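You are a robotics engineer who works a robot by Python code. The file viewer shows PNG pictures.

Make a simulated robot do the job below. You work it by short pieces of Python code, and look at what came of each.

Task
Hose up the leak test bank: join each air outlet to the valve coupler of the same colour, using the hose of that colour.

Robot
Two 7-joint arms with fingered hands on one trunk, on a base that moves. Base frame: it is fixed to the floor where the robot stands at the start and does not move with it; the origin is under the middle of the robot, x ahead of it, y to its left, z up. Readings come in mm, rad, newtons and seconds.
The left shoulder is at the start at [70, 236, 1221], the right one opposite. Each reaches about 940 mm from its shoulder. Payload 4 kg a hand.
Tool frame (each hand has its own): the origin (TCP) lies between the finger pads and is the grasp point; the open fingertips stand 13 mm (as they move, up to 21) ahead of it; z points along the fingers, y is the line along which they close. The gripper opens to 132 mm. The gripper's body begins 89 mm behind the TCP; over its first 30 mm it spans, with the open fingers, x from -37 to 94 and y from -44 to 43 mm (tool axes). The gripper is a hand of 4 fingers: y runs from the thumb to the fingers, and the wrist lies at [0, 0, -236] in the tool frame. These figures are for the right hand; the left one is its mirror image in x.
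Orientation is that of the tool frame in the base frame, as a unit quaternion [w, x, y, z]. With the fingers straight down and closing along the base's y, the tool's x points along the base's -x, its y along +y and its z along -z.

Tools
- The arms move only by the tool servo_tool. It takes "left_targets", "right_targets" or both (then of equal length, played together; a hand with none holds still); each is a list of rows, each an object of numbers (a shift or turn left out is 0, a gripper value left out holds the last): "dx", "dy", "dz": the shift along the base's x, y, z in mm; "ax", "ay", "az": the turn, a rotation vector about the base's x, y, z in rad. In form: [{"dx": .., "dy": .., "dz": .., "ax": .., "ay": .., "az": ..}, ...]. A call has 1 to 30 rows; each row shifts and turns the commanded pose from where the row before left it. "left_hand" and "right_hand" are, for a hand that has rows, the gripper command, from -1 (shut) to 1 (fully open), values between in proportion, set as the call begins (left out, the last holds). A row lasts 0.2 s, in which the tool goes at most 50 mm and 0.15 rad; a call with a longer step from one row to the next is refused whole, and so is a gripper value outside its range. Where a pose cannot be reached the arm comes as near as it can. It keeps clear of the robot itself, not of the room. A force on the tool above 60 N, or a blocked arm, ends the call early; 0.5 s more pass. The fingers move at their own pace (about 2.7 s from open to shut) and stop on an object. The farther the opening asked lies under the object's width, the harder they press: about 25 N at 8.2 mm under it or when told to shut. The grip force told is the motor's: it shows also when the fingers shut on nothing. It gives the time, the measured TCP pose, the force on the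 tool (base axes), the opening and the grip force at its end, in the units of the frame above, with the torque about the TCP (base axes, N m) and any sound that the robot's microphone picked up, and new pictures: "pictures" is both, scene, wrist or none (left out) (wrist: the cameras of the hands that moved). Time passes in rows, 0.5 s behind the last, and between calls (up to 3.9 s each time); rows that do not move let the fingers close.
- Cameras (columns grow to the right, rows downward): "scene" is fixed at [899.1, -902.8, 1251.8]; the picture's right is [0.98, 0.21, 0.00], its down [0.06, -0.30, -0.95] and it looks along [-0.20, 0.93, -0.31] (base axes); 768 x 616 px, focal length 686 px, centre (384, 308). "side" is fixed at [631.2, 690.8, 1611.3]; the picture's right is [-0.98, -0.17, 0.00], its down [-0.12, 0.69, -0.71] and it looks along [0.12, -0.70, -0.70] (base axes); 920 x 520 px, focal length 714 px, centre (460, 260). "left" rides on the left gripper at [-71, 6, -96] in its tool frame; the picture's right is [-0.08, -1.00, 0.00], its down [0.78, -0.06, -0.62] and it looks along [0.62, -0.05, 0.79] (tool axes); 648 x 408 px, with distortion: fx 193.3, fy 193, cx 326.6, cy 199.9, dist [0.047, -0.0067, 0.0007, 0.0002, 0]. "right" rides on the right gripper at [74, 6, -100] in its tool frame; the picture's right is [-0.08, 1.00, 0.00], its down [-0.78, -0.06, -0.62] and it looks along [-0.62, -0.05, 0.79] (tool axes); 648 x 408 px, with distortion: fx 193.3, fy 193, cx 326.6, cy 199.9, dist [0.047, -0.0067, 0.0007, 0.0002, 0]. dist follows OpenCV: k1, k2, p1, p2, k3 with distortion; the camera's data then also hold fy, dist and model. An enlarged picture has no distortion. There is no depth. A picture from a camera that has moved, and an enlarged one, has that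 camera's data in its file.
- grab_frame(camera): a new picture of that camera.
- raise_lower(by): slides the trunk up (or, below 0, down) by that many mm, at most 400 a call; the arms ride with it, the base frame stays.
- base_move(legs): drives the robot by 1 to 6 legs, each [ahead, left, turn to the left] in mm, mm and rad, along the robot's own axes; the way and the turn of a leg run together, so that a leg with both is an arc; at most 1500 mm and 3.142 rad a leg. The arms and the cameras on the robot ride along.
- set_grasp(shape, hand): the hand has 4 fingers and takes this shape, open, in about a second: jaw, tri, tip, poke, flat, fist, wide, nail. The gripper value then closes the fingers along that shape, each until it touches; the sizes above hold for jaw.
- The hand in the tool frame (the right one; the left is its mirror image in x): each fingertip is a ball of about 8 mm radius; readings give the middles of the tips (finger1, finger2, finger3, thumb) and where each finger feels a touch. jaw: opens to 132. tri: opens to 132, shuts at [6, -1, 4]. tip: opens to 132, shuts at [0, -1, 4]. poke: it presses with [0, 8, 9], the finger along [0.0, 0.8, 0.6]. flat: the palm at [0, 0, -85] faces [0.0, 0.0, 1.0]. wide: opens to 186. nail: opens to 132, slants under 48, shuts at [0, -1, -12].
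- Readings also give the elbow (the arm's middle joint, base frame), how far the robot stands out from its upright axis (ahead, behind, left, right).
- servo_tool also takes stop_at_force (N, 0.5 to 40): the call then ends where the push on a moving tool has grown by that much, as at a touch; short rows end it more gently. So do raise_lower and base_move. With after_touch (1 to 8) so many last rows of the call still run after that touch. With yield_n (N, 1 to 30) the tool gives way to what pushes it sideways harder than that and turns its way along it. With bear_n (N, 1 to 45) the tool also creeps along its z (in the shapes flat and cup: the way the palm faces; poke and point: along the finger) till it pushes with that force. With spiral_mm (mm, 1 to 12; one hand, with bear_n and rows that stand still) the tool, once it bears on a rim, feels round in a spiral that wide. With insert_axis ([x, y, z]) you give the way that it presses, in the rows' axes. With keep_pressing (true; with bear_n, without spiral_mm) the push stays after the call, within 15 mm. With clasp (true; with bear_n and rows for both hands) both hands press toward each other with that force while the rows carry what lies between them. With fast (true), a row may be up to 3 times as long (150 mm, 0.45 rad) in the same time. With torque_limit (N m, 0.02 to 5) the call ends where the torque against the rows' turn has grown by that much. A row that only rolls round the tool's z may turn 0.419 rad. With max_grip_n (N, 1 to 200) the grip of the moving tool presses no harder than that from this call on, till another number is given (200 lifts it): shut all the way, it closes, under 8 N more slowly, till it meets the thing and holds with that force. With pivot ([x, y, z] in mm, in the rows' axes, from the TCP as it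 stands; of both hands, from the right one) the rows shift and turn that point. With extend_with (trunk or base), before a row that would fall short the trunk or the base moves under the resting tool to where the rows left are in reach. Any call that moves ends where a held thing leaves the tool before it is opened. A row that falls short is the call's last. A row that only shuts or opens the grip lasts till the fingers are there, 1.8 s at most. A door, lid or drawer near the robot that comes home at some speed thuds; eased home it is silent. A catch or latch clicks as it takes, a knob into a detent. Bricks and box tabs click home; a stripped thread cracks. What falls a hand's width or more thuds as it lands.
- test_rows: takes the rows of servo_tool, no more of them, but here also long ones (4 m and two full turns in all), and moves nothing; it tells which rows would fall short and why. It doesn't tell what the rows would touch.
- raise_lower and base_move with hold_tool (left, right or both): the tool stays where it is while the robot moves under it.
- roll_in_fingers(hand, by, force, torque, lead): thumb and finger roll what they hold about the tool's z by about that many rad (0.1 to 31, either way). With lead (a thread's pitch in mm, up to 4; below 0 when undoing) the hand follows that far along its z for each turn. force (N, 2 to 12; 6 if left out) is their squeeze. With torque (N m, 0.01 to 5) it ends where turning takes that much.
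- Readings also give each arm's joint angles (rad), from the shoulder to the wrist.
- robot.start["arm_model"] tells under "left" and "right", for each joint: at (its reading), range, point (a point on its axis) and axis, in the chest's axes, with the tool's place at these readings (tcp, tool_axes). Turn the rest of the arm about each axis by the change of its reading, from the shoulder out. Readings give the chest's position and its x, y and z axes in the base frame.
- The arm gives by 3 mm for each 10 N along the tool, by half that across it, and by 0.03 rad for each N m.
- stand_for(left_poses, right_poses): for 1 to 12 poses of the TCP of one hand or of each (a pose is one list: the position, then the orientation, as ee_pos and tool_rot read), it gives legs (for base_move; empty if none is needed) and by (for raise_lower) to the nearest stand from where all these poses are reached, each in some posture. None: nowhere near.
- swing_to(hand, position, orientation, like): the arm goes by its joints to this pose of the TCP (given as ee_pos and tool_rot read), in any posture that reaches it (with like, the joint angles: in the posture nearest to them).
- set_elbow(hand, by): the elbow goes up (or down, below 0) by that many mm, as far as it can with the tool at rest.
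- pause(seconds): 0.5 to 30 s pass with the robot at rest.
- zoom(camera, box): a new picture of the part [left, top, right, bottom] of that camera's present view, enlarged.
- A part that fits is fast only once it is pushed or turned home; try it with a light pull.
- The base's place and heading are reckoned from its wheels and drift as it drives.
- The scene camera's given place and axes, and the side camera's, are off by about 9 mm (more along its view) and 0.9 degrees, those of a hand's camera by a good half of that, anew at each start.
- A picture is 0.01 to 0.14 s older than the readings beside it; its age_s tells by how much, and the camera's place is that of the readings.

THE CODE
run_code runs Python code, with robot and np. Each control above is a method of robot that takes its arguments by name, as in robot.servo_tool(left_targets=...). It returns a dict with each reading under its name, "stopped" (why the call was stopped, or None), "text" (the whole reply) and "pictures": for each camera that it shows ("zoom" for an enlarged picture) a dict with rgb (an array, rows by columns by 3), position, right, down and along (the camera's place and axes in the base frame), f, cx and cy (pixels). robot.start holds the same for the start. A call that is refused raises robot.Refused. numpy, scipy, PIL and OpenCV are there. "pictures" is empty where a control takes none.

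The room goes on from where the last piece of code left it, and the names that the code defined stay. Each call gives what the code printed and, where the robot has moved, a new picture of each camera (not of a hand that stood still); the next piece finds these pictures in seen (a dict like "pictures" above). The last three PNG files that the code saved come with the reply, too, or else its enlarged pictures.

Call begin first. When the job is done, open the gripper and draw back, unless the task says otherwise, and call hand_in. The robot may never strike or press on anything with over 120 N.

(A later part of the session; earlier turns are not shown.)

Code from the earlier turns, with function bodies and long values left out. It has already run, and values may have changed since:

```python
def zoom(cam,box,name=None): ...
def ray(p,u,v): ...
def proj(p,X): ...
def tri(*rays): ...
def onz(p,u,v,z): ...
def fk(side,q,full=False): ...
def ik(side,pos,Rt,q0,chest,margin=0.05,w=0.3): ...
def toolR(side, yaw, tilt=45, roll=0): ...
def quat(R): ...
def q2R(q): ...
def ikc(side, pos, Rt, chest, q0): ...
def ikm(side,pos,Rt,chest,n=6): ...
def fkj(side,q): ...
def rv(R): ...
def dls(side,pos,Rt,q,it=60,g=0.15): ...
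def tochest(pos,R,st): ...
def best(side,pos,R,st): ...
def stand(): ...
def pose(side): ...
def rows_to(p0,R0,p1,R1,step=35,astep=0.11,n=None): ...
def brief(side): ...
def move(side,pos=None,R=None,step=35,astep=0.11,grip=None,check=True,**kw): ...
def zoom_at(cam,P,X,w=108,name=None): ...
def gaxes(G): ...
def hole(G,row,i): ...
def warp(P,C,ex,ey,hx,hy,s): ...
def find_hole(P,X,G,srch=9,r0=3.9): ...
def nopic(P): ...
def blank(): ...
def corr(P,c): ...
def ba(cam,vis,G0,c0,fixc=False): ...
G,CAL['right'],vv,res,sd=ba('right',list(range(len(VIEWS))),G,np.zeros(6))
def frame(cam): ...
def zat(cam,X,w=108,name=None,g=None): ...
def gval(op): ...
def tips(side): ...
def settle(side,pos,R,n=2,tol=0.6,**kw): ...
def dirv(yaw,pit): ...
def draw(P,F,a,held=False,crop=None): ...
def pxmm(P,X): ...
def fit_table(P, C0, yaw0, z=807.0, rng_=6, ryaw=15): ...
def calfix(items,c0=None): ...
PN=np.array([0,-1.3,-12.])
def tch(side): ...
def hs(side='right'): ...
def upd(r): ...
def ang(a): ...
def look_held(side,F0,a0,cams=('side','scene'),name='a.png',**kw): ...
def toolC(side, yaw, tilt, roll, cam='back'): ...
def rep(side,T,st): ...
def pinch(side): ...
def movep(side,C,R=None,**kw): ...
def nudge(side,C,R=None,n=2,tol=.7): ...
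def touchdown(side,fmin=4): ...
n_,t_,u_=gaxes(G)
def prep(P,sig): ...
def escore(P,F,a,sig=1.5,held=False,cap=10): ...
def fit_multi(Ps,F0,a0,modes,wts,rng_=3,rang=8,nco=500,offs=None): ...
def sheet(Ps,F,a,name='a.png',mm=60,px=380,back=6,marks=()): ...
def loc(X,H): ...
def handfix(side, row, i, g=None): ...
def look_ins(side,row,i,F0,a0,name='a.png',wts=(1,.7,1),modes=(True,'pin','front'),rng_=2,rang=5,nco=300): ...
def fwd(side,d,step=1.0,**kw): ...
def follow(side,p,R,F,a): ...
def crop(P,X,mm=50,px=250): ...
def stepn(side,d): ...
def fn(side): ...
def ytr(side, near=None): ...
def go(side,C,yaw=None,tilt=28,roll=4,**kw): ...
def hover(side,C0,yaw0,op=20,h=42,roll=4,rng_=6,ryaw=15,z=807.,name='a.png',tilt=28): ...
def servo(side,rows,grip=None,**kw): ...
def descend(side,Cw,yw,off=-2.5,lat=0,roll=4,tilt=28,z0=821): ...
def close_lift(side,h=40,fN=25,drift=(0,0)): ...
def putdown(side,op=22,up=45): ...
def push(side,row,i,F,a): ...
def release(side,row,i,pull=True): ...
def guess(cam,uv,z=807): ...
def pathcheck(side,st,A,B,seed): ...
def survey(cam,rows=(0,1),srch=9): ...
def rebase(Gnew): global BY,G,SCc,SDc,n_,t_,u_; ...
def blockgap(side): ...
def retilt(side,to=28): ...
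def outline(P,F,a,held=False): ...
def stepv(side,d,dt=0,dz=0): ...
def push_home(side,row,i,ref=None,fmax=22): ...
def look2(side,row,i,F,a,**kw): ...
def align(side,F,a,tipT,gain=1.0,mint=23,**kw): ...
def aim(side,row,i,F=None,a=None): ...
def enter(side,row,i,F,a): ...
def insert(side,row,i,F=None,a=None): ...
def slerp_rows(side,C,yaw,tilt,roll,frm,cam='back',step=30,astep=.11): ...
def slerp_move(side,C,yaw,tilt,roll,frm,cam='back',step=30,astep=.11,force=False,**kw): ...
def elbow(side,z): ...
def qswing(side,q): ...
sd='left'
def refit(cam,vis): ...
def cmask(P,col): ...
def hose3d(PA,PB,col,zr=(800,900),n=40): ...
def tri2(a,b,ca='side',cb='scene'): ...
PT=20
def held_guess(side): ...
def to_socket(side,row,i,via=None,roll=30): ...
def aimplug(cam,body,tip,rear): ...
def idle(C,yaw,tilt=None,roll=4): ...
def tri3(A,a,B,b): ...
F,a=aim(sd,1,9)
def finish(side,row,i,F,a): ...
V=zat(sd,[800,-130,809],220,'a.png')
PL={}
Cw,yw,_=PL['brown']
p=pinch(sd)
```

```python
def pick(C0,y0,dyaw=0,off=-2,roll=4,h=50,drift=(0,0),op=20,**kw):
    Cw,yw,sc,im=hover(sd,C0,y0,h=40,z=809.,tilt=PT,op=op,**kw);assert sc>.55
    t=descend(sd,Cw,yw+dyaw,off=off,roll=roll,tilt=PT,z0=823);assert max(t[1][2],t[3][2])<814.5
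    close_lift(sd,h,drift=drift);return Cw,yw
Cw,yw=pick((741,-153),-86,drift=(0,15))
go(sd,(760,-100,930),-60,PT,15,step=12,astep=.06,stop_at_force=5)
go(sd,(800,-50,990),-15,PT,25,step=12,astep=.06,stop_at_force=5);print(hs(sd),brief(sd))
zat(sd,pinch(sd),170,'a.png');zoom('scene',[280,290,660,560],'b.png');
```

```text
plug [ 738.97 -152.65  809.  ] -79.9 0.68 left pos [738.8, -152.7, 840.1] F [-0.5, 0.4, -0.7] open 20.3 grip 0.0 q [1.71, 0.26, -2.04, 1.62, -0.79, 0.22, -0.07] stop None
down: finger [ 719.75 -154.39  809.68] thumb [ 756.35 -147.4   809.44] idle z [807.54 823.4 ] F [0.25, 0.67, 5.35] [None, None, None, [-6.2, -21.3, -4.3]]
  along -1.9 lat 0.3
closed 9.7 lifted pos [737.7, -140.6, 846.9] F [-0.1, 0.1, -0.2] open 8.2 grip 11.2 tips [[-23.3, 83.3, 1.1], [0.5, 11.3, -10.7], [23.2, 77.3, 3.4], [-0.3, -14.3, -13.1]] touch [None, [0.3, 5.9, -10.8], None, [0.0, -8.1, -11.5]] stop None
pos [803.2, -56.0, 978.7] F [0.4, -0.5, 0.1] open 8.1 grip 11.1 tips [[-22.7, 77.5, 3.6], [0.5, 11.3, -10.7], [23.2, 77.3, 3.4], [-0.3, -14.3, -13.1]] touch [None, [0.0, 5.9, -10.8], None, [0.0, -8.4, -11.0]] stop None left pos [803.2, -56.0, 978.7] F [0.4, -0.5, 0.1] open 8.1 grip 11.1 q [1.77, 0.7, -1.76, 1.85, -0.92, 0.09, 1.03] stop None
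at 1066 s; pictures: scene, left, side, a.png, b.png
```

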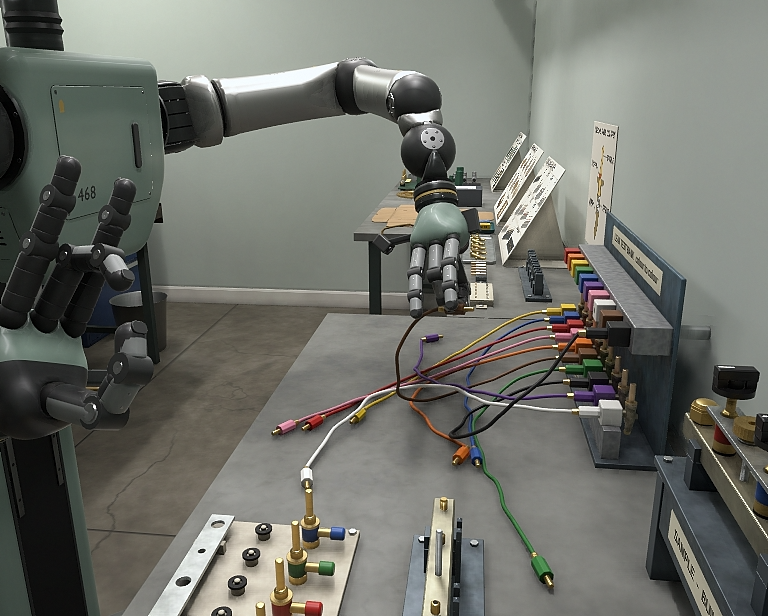

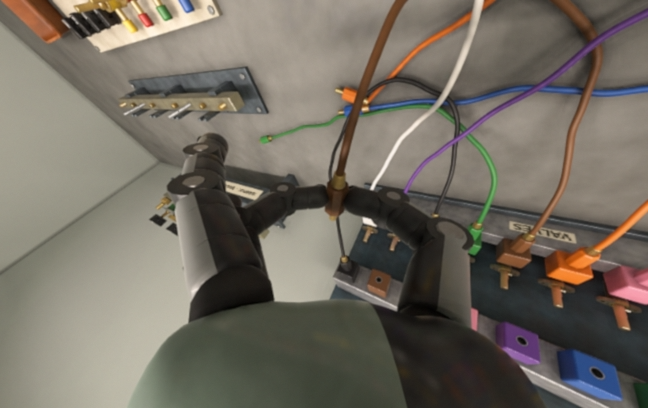

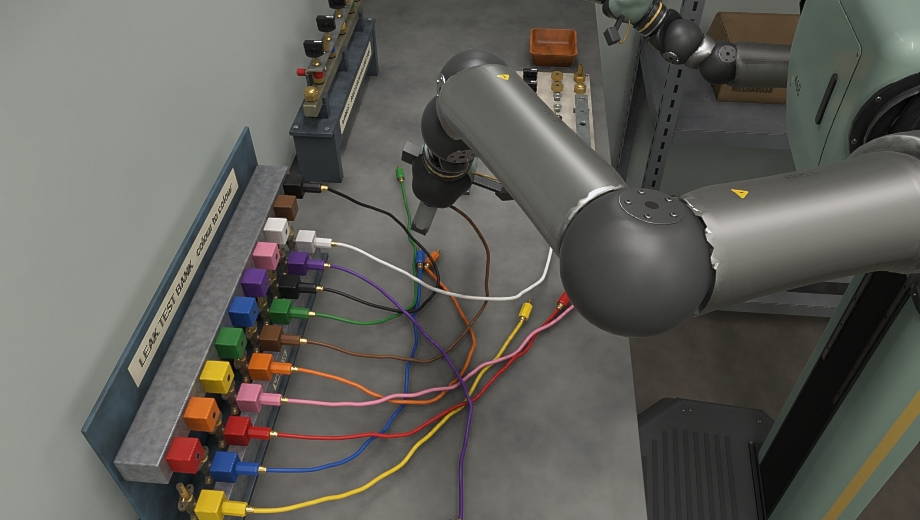

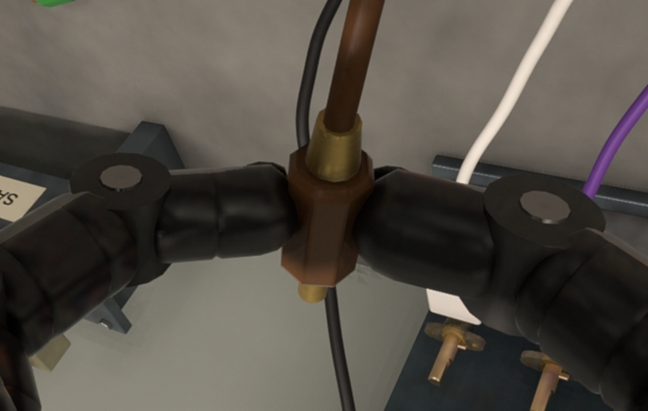

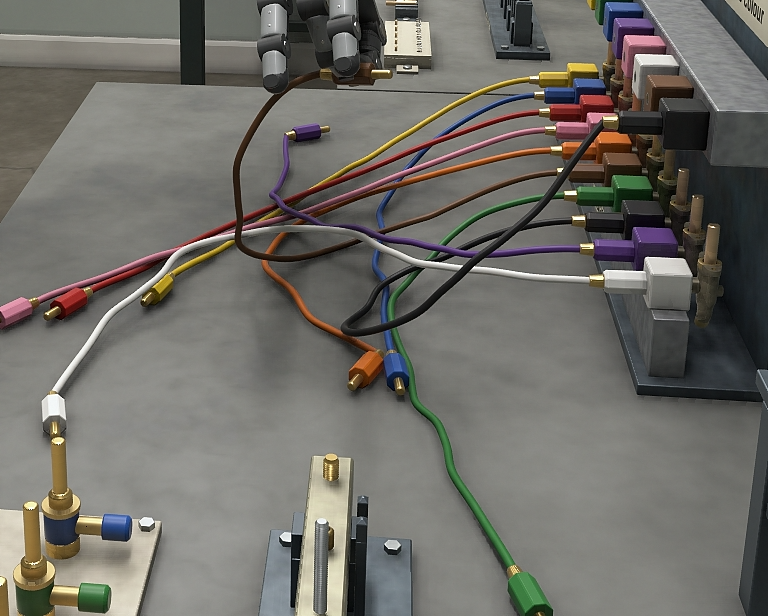

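```python
to_socket(sd,1,8,roll=32)
insert(sd,1,8)
```

```text
pos [950.1, -28.6, 963.0] F [0.2, 0.3, -0.7] open 7.1 grip 11.4 tips [[-22.7, 77.5, 3.6], [0.3, 11.3, -10.1], [23.2, 77.3, 3.4], [-0.3, -14.3, -13.1]] touch [None, [-0.7, 5.4, -9.5], None, [0.0, -7.9, -11.2]] stop None
  tip [-15.8    0.52   2.35] ang [4.6 5.9] sc [0.68, 0.47, 0.82] hf [ 0.06 -0.07 -0.14] 3 tilt 19.9 op 7.1
  tip [-4.12  0.33  0.09] ang [ 0.3 -0.2] sc [0.74, 0.1, 0.63] hf [0.31 0.72 0.45] 2 tilt 13.9 op 7.0
entered [ 5.62 -1.84 -1.23] [-0.2, 0.3, -1.0] cock 0.3
  >> heard: snap
push [(-25.0, -0.3, -0.3, -5.3), (-22.6, -0.2, -0.3, -4.2), (-20.7, -0.4, -0.4, -7.7), (-20.4, -0.9, -0.4, -10.1), (-20.0, -0.8, -0.4, -11.5), (-16.6, -1.7, -0.7, -11.3), (-14.9, -0.5, 0.6, -11.2), (-14.7, -0.6, 0.5, -13.4), (-14.8, -0.6, 0.5, -18.1)] snap True lateral [-17.98, -1.81, -3.32] 7.0 [-15.2, -14.9]
pull [(-14.9, -10.7), (-16.1, -1.4), (-16.4, 3.1)]
at 1090 s; pictures: scene, left, side, a.png
```

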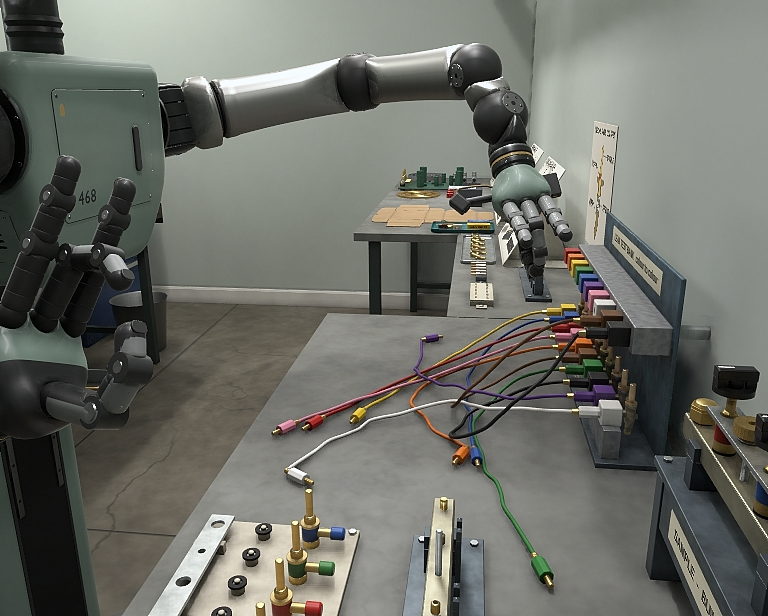

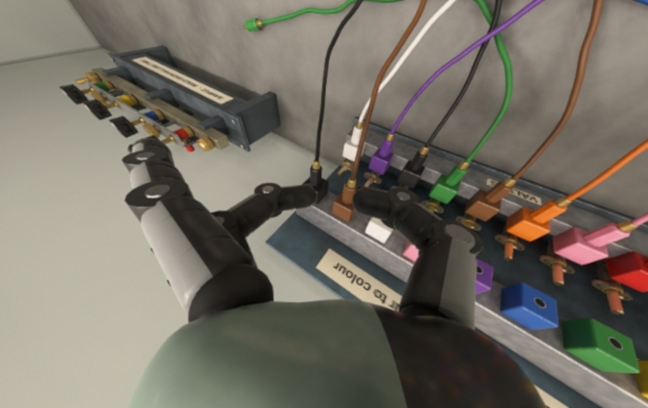

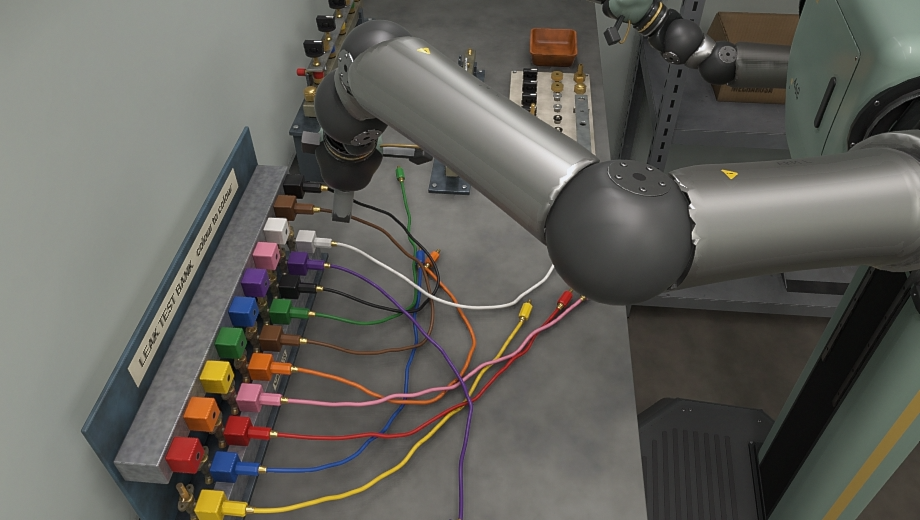

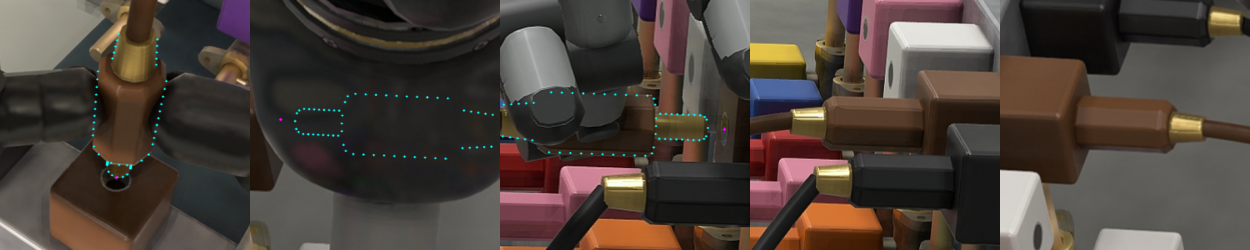

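```python
C0,y0=aimplug('scene',(298,476),(312,485),(286,468));print(C0,y0,idle(C0,y0))
go(sd,(820,-60,1020),-15,PT,20,step=25)
go(sd,(650,-170,920),y0,PT,6,step=25)
Cw,yw,sc,im=hover(sd,C0,y0,h=40,z=809.,tilt=PT);print(idle(Cw,yw))
```

```text
[ 632.43 -206.91  809.  ] -35.171820183225655 [[ 556. -279.  809.]
 [ 592. -303.  825.]
 [ 602. -241.  829.]
 [ 664. -148.  828.]]
plug [ 631.08 -206.75  809.  ] -27.9 0.73 left pos [632.8, -209.0, 840.0] F [-0.6, -0.5, -0.6] open 19.7 grip 0.0 q [1.67, 0.06, -1.92, 1.98, -1.04, -0.36, 1.26] stop None
[[ 564. -288.  809.]
 [ 603. -307.  825.]
 [ 605. -244.  829.]
 [ 655. -145.  828.]]
at 1096 s; pictures: scene, left, side, a.png
```

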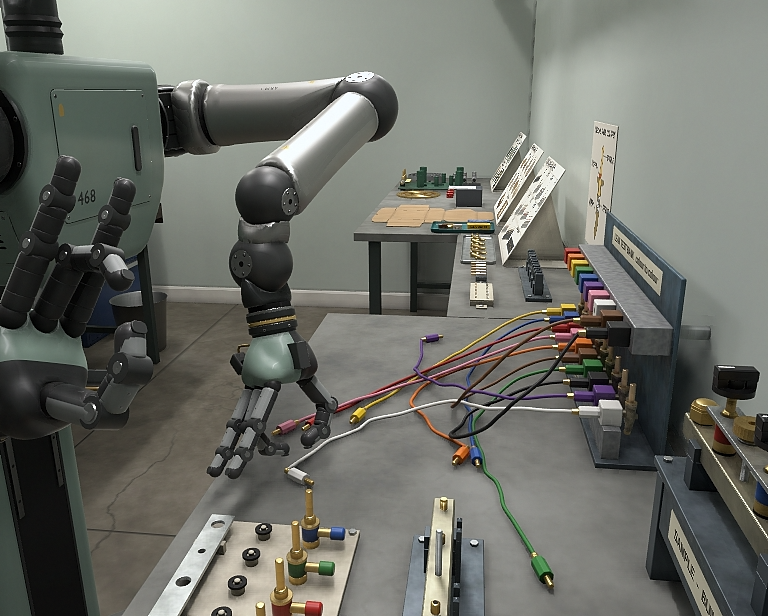

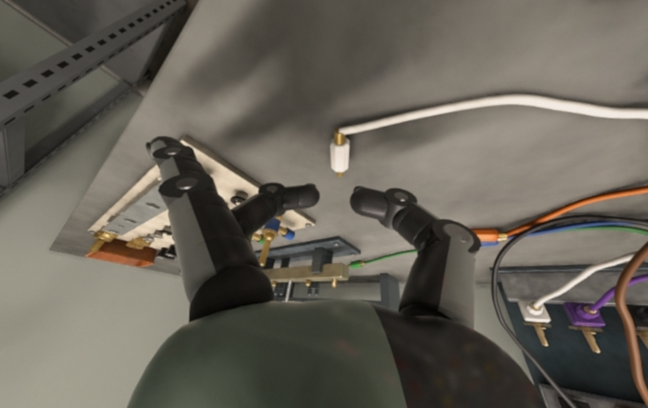

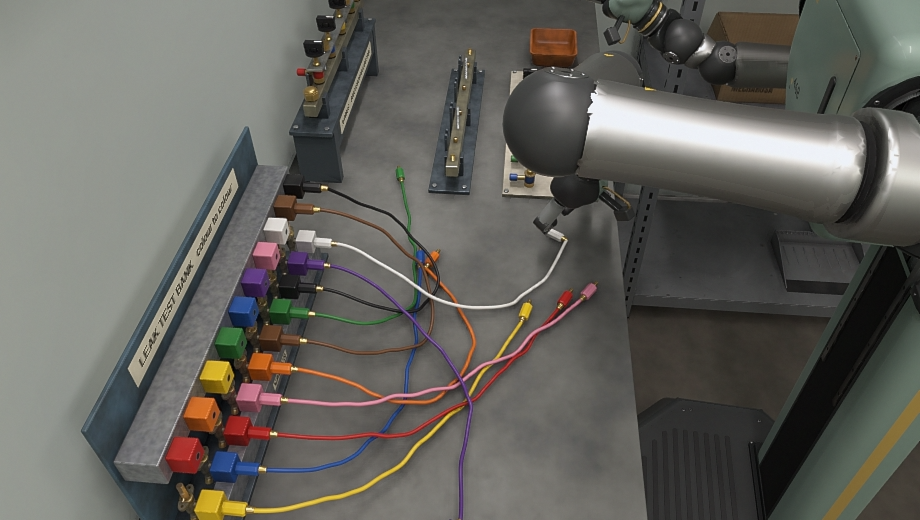

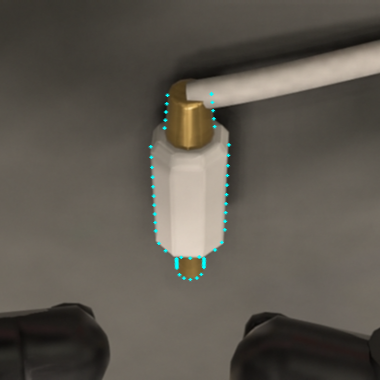

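```python
t=descend(sd,Cw,yw-3,off=-2,roll=5,tilt=PT,z0=823);print(t.round());assert max(t[1][2],t[3][2])<814.5
close_lift(sd,50,drift=(6,20))
go(sd,(650,-60,920),-15,PT,15,step=14,astep=.06,stop_at_force=5)
go(sd,(760,30,990),0,PT,28,step=12,astep=.06,stop_at_force=5);print(hs(sd),brief(sd))
to_socket(sd,1,7,roll=32)
F,a=aim(sd,1,7)
```

```text
down: finger [ 620.04 -221.31  811.85] thumb [ 638.95 -189.35  810.79] idle z [812.54 825.66] F [-0.2, 0.36, 4.99] [None, None, None, [-6.5, -21.3, -4.1]]
  along -2.2 lat 1.4
[[ 557. -283.  813.]
 [ 620. -221.  812.]
 [ 598. -303.  826.]
 [ 639. -189.  811.]]
closed 10.1 lifted pos [637.7, -189.3, 848.4] F [0.1, -0.7, -0.1] open 8.2 grip 11.0 tips [[-22.8, 81.5, 2.1], [-0.3, 11.6, -11.2], [22.6, 78.9, 2.8], [-0.1, -15.0, -13.4]] touch [None, [0.4, 5.8, -10.6], None, [0.8, -8.3, -9.9]] stop None
pos [763.7, 25.2, 981.6] F [0.2, 0.3, -0.5] open 7.9 grip 11.1 tips [[-22.4, 77.9, 3.8], [-0.3, 11.6, -11.2], [22.6, 78.9, 2.8], [-0.1, -15.0, -13.4]] touch [None, [0.1, 6.6, -10.0], None, [0.4, -7.8, -9.6]] stop None left pos [763.7, 25.2, 981.6] F [0.2, 0.3, -0.5] open 7.9 grip 11.1 q [1.81, 0.98, -1.8, 2.12, -0.91, -0.03, 1.23] stop None
pos [946.9, 20.5, 964.8] F [0.4, 0.2, -0.7] open 7.9 grip 11.6 tips [[-22.4, 77.9, 3.8], [-0.3, 11.6, -11.2], [22.6, 78.9, 2.8], [-0.1, -15.0, -13.4]] touch [None, [0.0, 6.1, -9.8], None, [0.9, -8.2, -10.4]] stop None
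  tip [-15.31   0.53  -0.64] ang [ 0.6 -1. ] sc [0.67, 0.29, 0.84] hf [0.43 0.96 1.17] 3 tilt 20.0 op 7.9
  tip [-4.29  0.33  0.55] ang [ 0.  -0.2] sc [0.71, 0.17, 0.65] hf [ 0.79 -0.16 -0.24] 2 tilt 20.6 op 7.9
at 1128 s; pictures: scene, left, side, a.png
```

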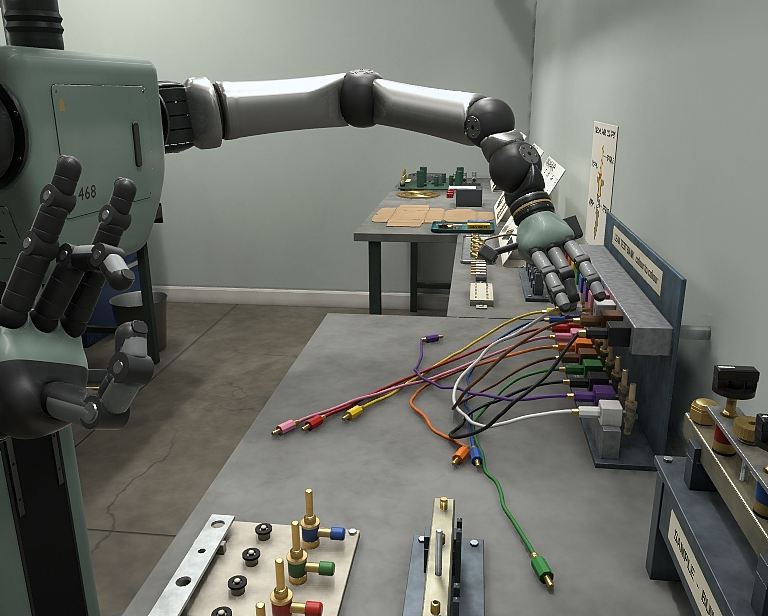

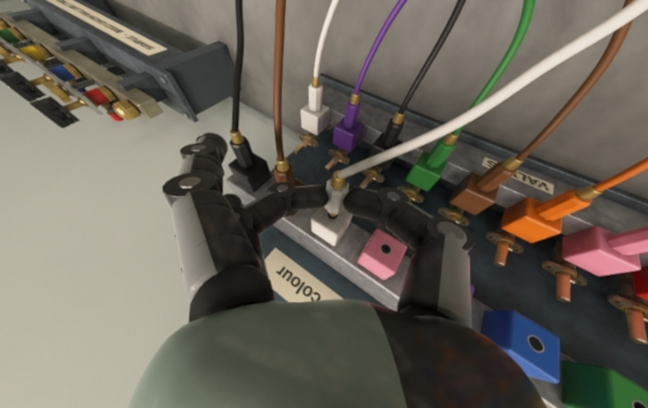

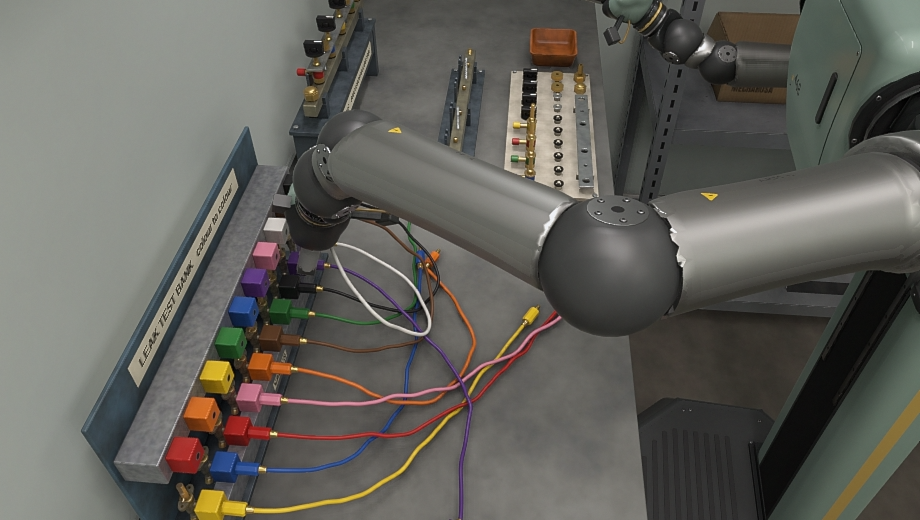

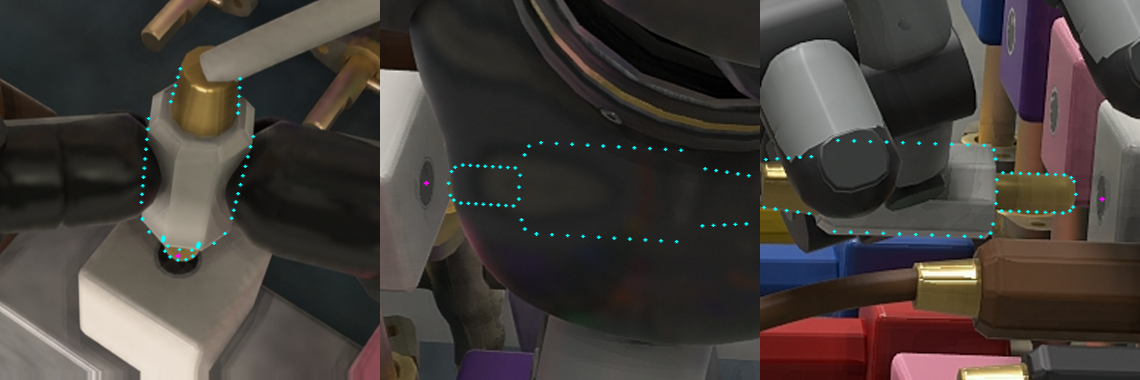

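```python
finish(sd,1,7,F,a)
go(sd,(760,20,1020),-30,PT,15,step=25)
go(sd,(610,-40,900),-110,12,4,step=20,grip=gval(16))
V=zat(sd,[615,-45,809],240,'b.png');PL={}
for nm,b,t,r_ in [('pink',(285,427),(273,434),(297,421)),('red',(314,422),(303,430),(324,416)),('yellow',(353,412),(343,419),(364,406))]:
    C0,y0=aimplug('scene',b,t,r_);PL[nm]=fit_table(V,C0,y0,809.,8);print(nm,C0.round(),round(y0),PL[nm])
print(brief(sd))
```

```text
entered [3.83 0.25 0.75] [0.4, -0.6, -1.5] cock 0.2
  >> heard: snap
push [(-24.5, -0.1, 0.2, -4.6), (-21.7, -0.3, 0.8, -4.5), (-20.7, 0.7, -0.6, -8.5), (-20.2, 0.7, -0.4, -10.1), (-19.4, 0.8, 0.5, -13.0), (-18.3, -0.2, -0.6, -13.5), (-15.3, -0.3, 0.6, -11.9), (-15.2, -0.2, 0.7, -15.4)] snap True lateral [-15.61, 1.84, 0.84] 7.6 [-1.1, -0.6]
pull [(-15.3, -8.0), (-15.7, 2.3), (-15.6, 3.6)]
pink [572. -86. 809.] -114 (array([572.87, -85.97, 809.  ]), np.float64(-118.50930793393198), np.float64(0.7779279879996992))
red [607. -63. 809.] -108 (array([607.18, -63.48, 809.  ]), np.float64(-111.73208481391026), np.float64(0.8273282517222313))
yellow [654. -20. 809.] -112 (array([654.7 , -21.49, 809.  ]), np.float64(-113.80700291872398), np.float64(0.8214303404032824))
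left pos [607.7, -42.4, 889.9] F [0.1, -0.1, -0.8] open 16.2 grip 0.1 q [1.87, 0.51, -2.0, 2.14, -1.02, 0.21, -0.3] stop None
at 1150 s; pictures: scene, left, side, a.png, b.png
```

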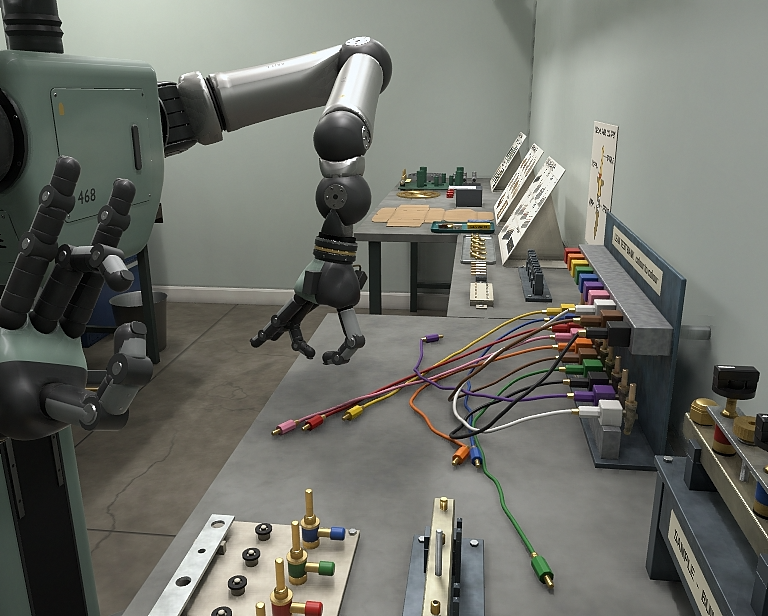

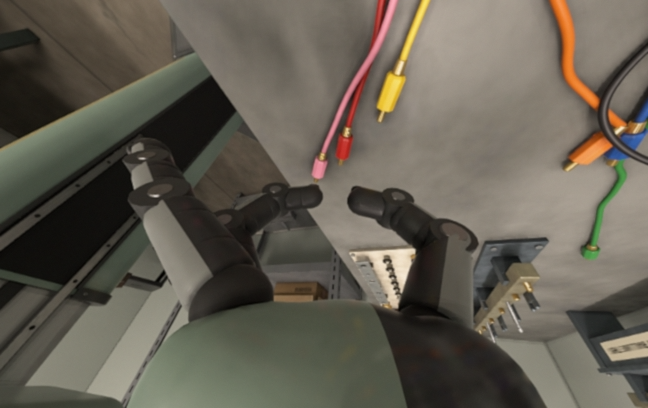

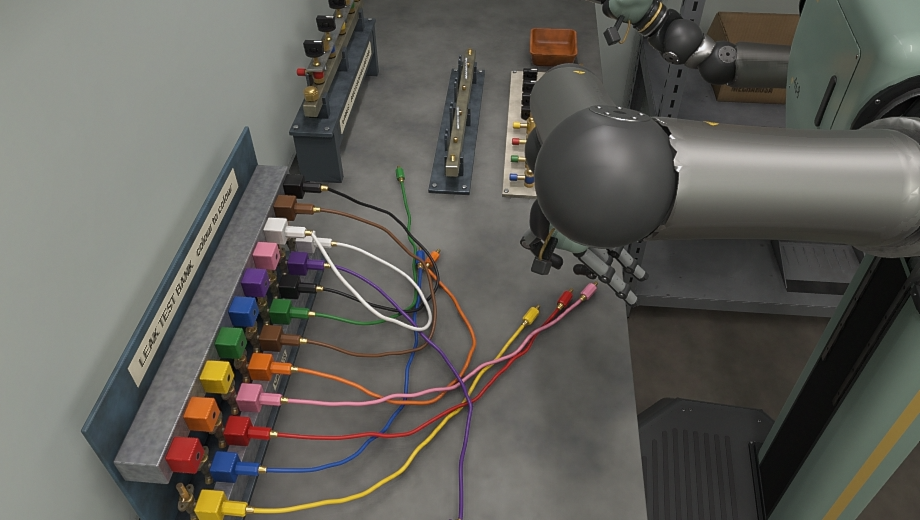

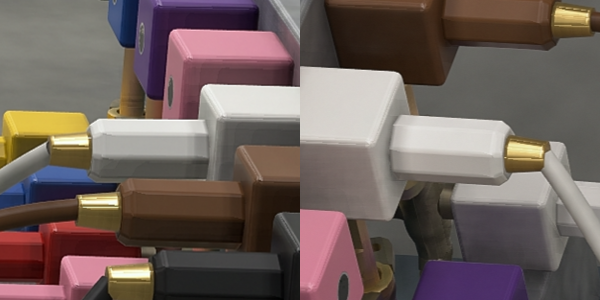

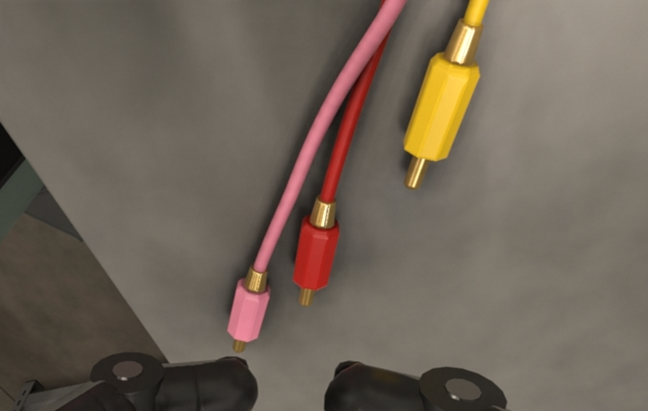

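```python
Cw,yw=pick(PL['pink'][0],PL['pink'][1],dyaw=-5,off=0.5,op=18.5,drift=(18,22))
go(sd,(660,10,920),-80,PT,12,step=14,astep=.07,stop_at_force=5)
go(sd,(770,60,990),-15,PT,28,step=12,astep=.07,stop_at_force=5);print(hs(sd),brief(sd))
zat(sd,pinch(sd),170,'a.png');zoom('scene',[280,270,660,540],'b.png');
```

```text
plug [572.81 -83.47 809.  ] -118.6 0.75 left pos [568.9, -86.2, 840.7] F [0.5, -0.3, 0.4] open 18.5 grip 0.1 q [1.71, 0.46, -2.02, 2.11, -0.9, 0.13, -0.44] stop None
down: finger [556.19 -74.9  811.51] thumb [585.84 -93.97 811.17] idle z [809.76 821.59] F [-0.28, 0.55, 4.25] [None, None, None, [-6.5, -19.7, -3.9]]
  along 1.1 lat -0.7
closed 10.6 lifted pos [586.6, -64.8, 848.3] F [0.5, 0.0, -0.4] open 9.5 grip 11.6 tips [[-23.5, 80.2, 4.1], [-0.4, 11.0, -11.1], [22.8, 80.3, 1.8], [0.7, -15.3, -12.6]] touch [None, [0.0, 6.3, -10.7], None, [1.2, -8.2, -10.9]] stop None
pos [771.3, 51.0, 979.3] F [0.0, -0.8, 0.6] open 9.5 grip 10.8 tips [[-23.1, 79.3, 2.6], [-0.4, 11.0, -11.1], [22.7, 79.2, 2.9], [0.7, -15.3, -12.6]] touch [None, [-0.4, 6.0, -10.5], None, [-0.3, -7.9, -12.6]] stop None left pos [771.3, 51.0, 979.3] F [0.0, -0.8, 0.6] open 9.5 grip 10.8 q [1.81, 1.02, -1.81, 1.97, -0.9, 0.21, 0.86] stop None
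at 1174 s; pictures: scene, left, side, a.png, b.png
```

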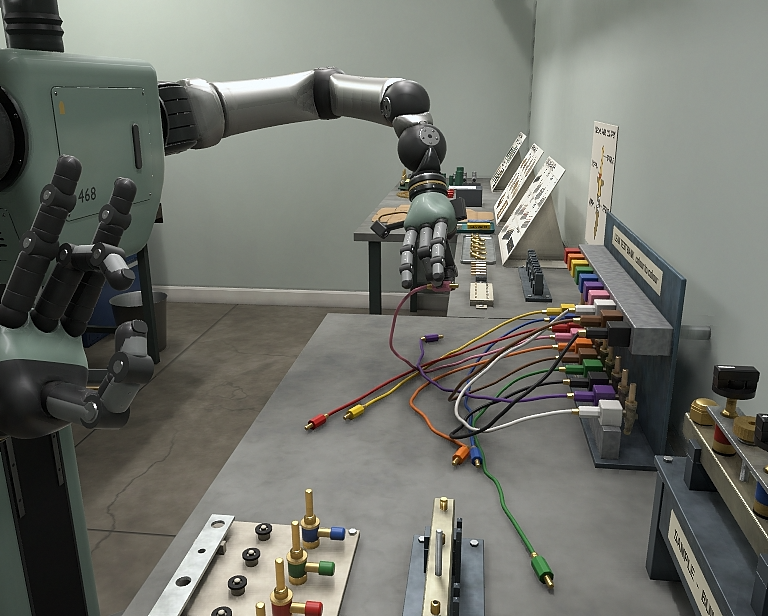

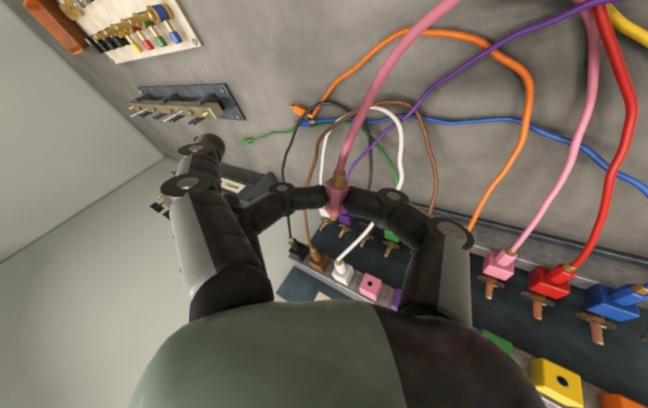

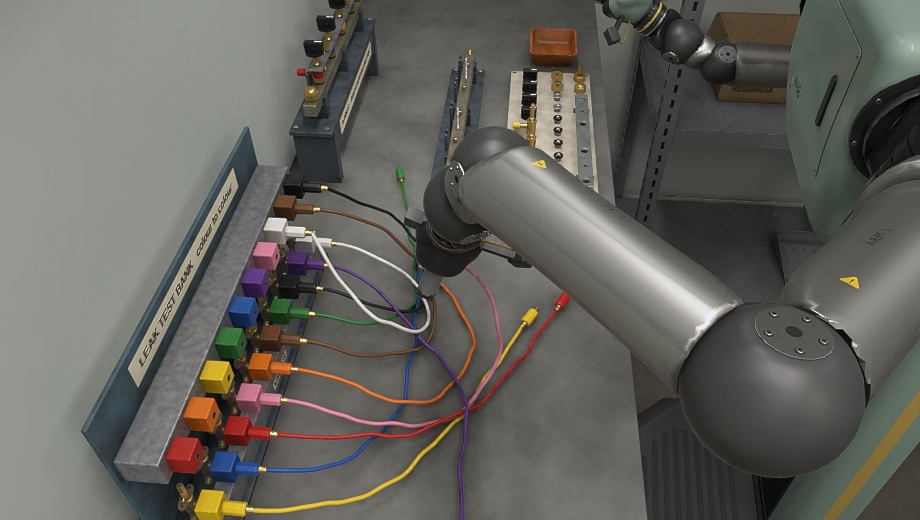

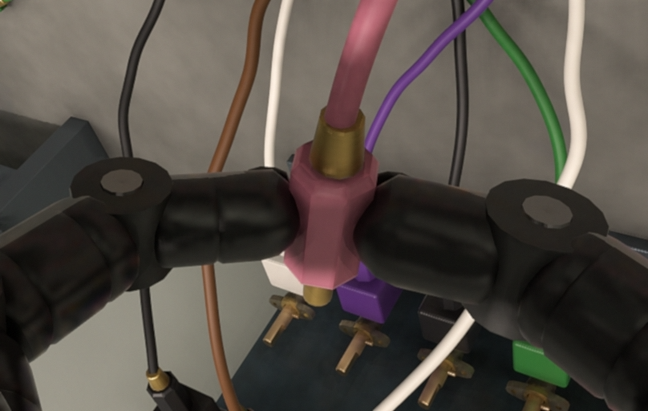

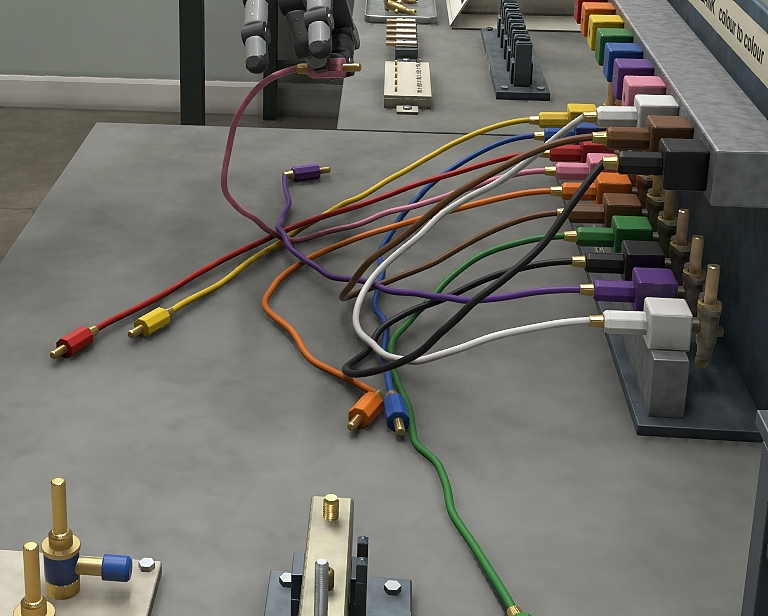

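```python
to_socket(sd,1,6,roll=32)
F,a=aim(sd,1,6)
```

```text
pos [943.1, 68.5, 965.5] F [0.1, -0.3, -0.1] open 8.9 grip 11.5 tips [[-23.1, 79.3, 2.6], [-0.4, 11.0, -11.1], [22.7, 79.2, 2.9], [0.7, -15.3, -12.6]] touch [None, [0.6, 4.9, -8.0], None, [1.0, -7.9, -9.3]] stop None
  tip [-16.27   2.4    5.67] ang [ 5.5 11.4] sc [0.68, 0.1, 0.8] hf [-0.12 -0.2   0.49] 2 tilt 20.3 op 8.9
  tip [-4.51  0.34  0.41] ang [1.8 3.2] sc [0.73, 0.04, 0.73] hf [-0.9   0.08 -0.51] 2 tilt 8.9 op 8.1
  tip [-3.56 -0.5  -0.04] ang [0.9 2. ] sc [0.75, 0.06, 0.71] hf [-0.55 -0.25 -0.28] 2 tilt 7.3 op 8.1
at 1181 s; pictures: scene, left, side, a.png
```

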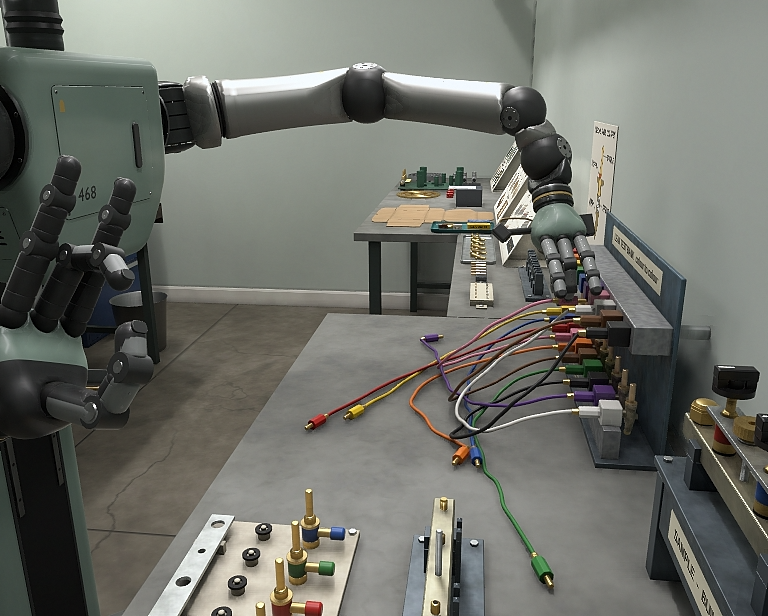

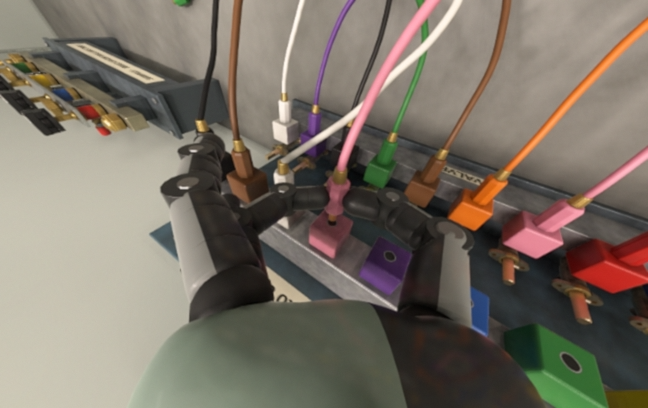

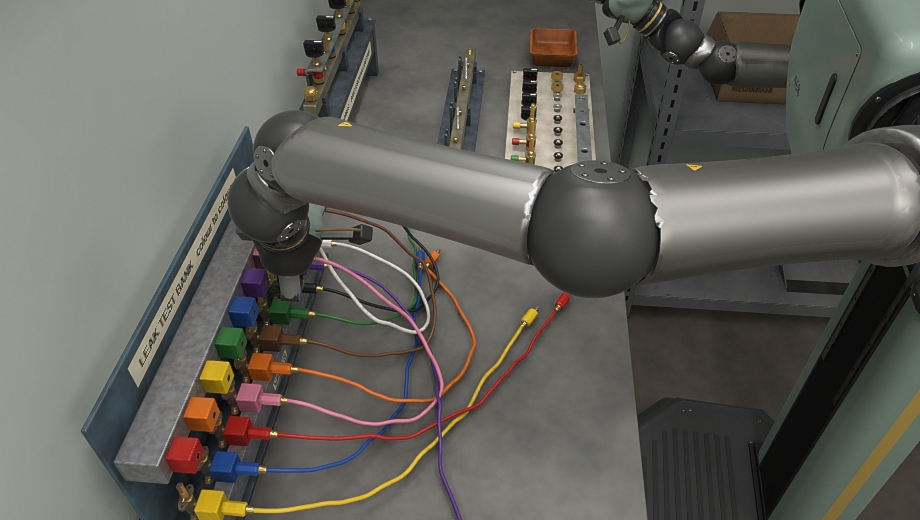

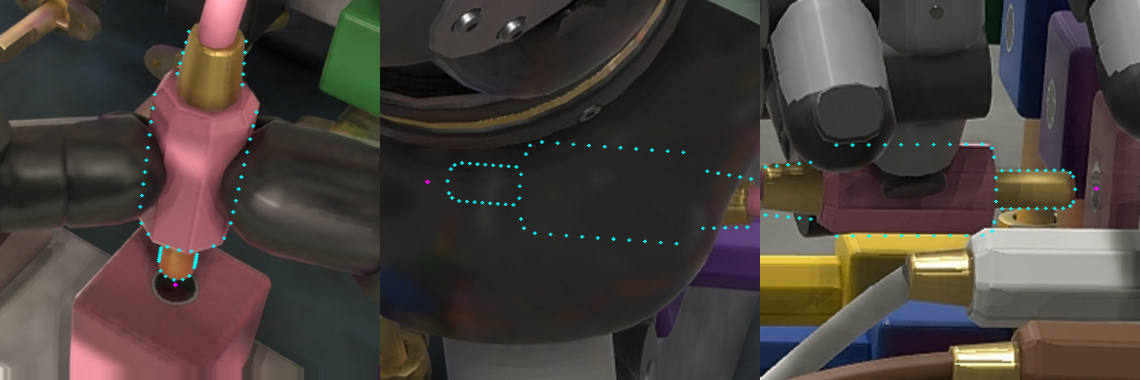

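```python
def thumbpos(row,i,F,a):
    p,R=pose(sd);H=hole(G,row,i);d=-(F-H)@n_
    return [loc(p+R@np.array(x)+d*n_,H) for x in [PN,(0,-14,-13),(0,-42,-17),(0,-66,-35),(23,80,3)]]
print(ytr(sd),thumbpos(1,6,F,a))
```

```text
[ 6.01  7.35 32.31] [array([-14.74,   1.08,   2.75]), array([-15.11,  12.34,  -3.2 ]), array([-16.16,  38.11, -14.81]), array([-19.1 ,  67.88, -12.55]), array([ 11.57, -73.47,  36.13])]
at 1181 s; pictures: none, as the robot has not moved
```

```python
finish(sd,1,6,F,a)
go(sd,(780,200,1010),10,PT,15,step=25)
C0,y0=aimplug('scene',(431,338),(442,336),(421,339));print(C0,y0)
go(sd,(C0[0],C0[1],900),20,PT,4,step=20,grip=gval(20))
V=zat(sd,C0,200,'b.png');print(fit_table(V,C0,y0,809.,12,30),brief(sd))
```

```text
entered [ 3.94  0.44 -0.18] [-0.9, -1.0, 0.5] cock 2.2
  >> heard: snap
push [(-21.3, -0.1, -1.3, -3.8), (-20.0, 0.3, 0.1, -6.2), (-18.9, -0.6, 0.9, -9.4), (-18.4, 1.2, 1.3, -12.8), (-17.2, 0.3, 0.3, -15.7), (-15.5, 0.3, -1.2, -15.5), (-15.1, -0.4, -0.0, -15.0), (-15.0, -0.4, 0.1, -18.7)] snap True lateral [-18.82, 0.93, 1.33] 5.5 [-25.1, -25.7]
pull [(-15.1, -10.2), (-15.2, -1.2), (-15.7, 4.7)]
[719.05 324.57 809.  ] 33.93851362214608
(array([718.49, 323.01, 809.  ]), np.float64(33.1793043103364), np.float64(0.7106189903630251)) left pos [723.4, 322.2, 887.2] F [0.2, 0.0, -0.8] open 20.2 grip 0.0 q [1.8, 1.39, -1.96, 2.04, -1.15, -0.29, 0.96] stop None
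at 1202 s; pictures: scene, left, side, a.png, b.png
```

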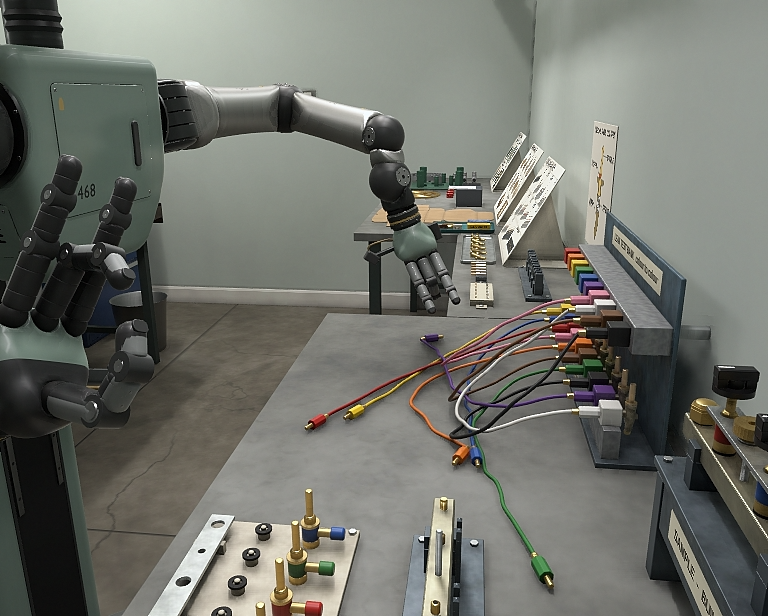

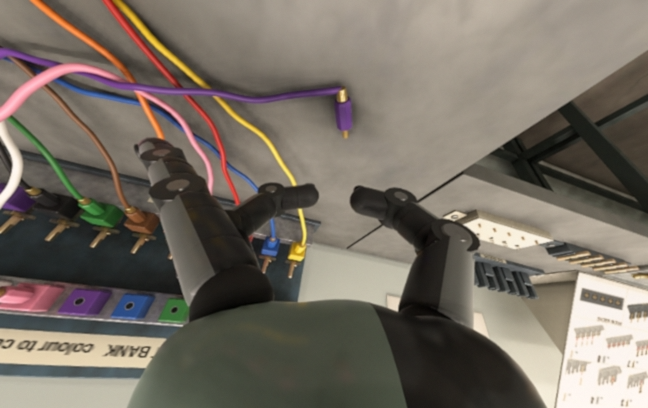

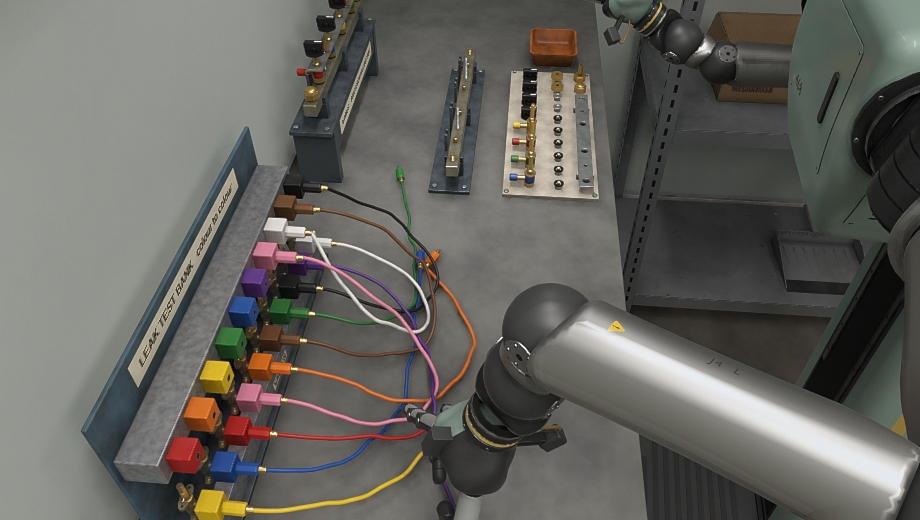

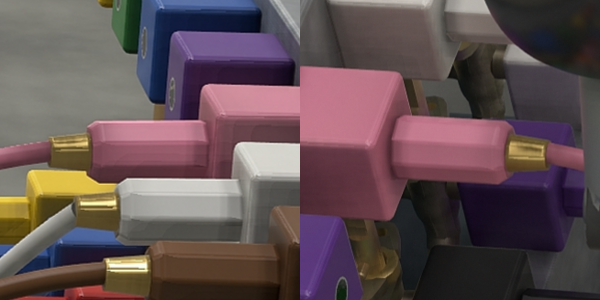

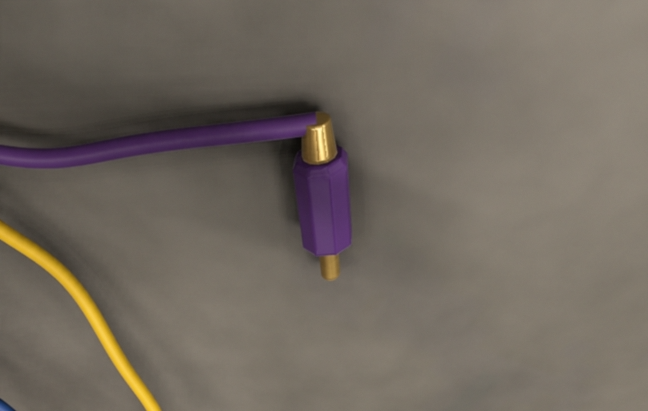

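```python
Cw,yw,sc,im=hover(sd,(718.5,323),33,h=30,z=809.,tilt=PT)
t=descend(sd,Cw,yw,off=-2,roll=5,tilt=PT,z0=823);print(t.round())
V=zat(sd,Cw,150,'b.png');print(fit_table(V,Cw,yw,809.,4,10))
```

```text
plug [718.48 323.54 809.  ] 33.0 0.72 left pos [721.0, 323.8, 829.8] F [-0.2, -0.4, -0.1] open 20.2 grip 0.1 q [1.68, 1.3, -2.0, 2.0, -1.08, -0.41, 1.22] stop None
down: finger [727.03 308.35 812.14] thumb [706.62 338.89 810.86] idle z [811.03 825.51] F [-0.33, 1.14, 4.78] [None, None, None, [-5.9, -21.5, -4.1]]
  along -1.2 lat 1.6
[[755. 225. 811.]
 [727. 308. 812.]
 [790. 251. 826.]
 [707. 339. 811.]]
(array([717.47, 322.69, 809.  ]), np.float64(34.35471135180208), np.float64(0.7343387803448701))
at 1209 s; pictures: scene, left, side, a.png, b.png
```

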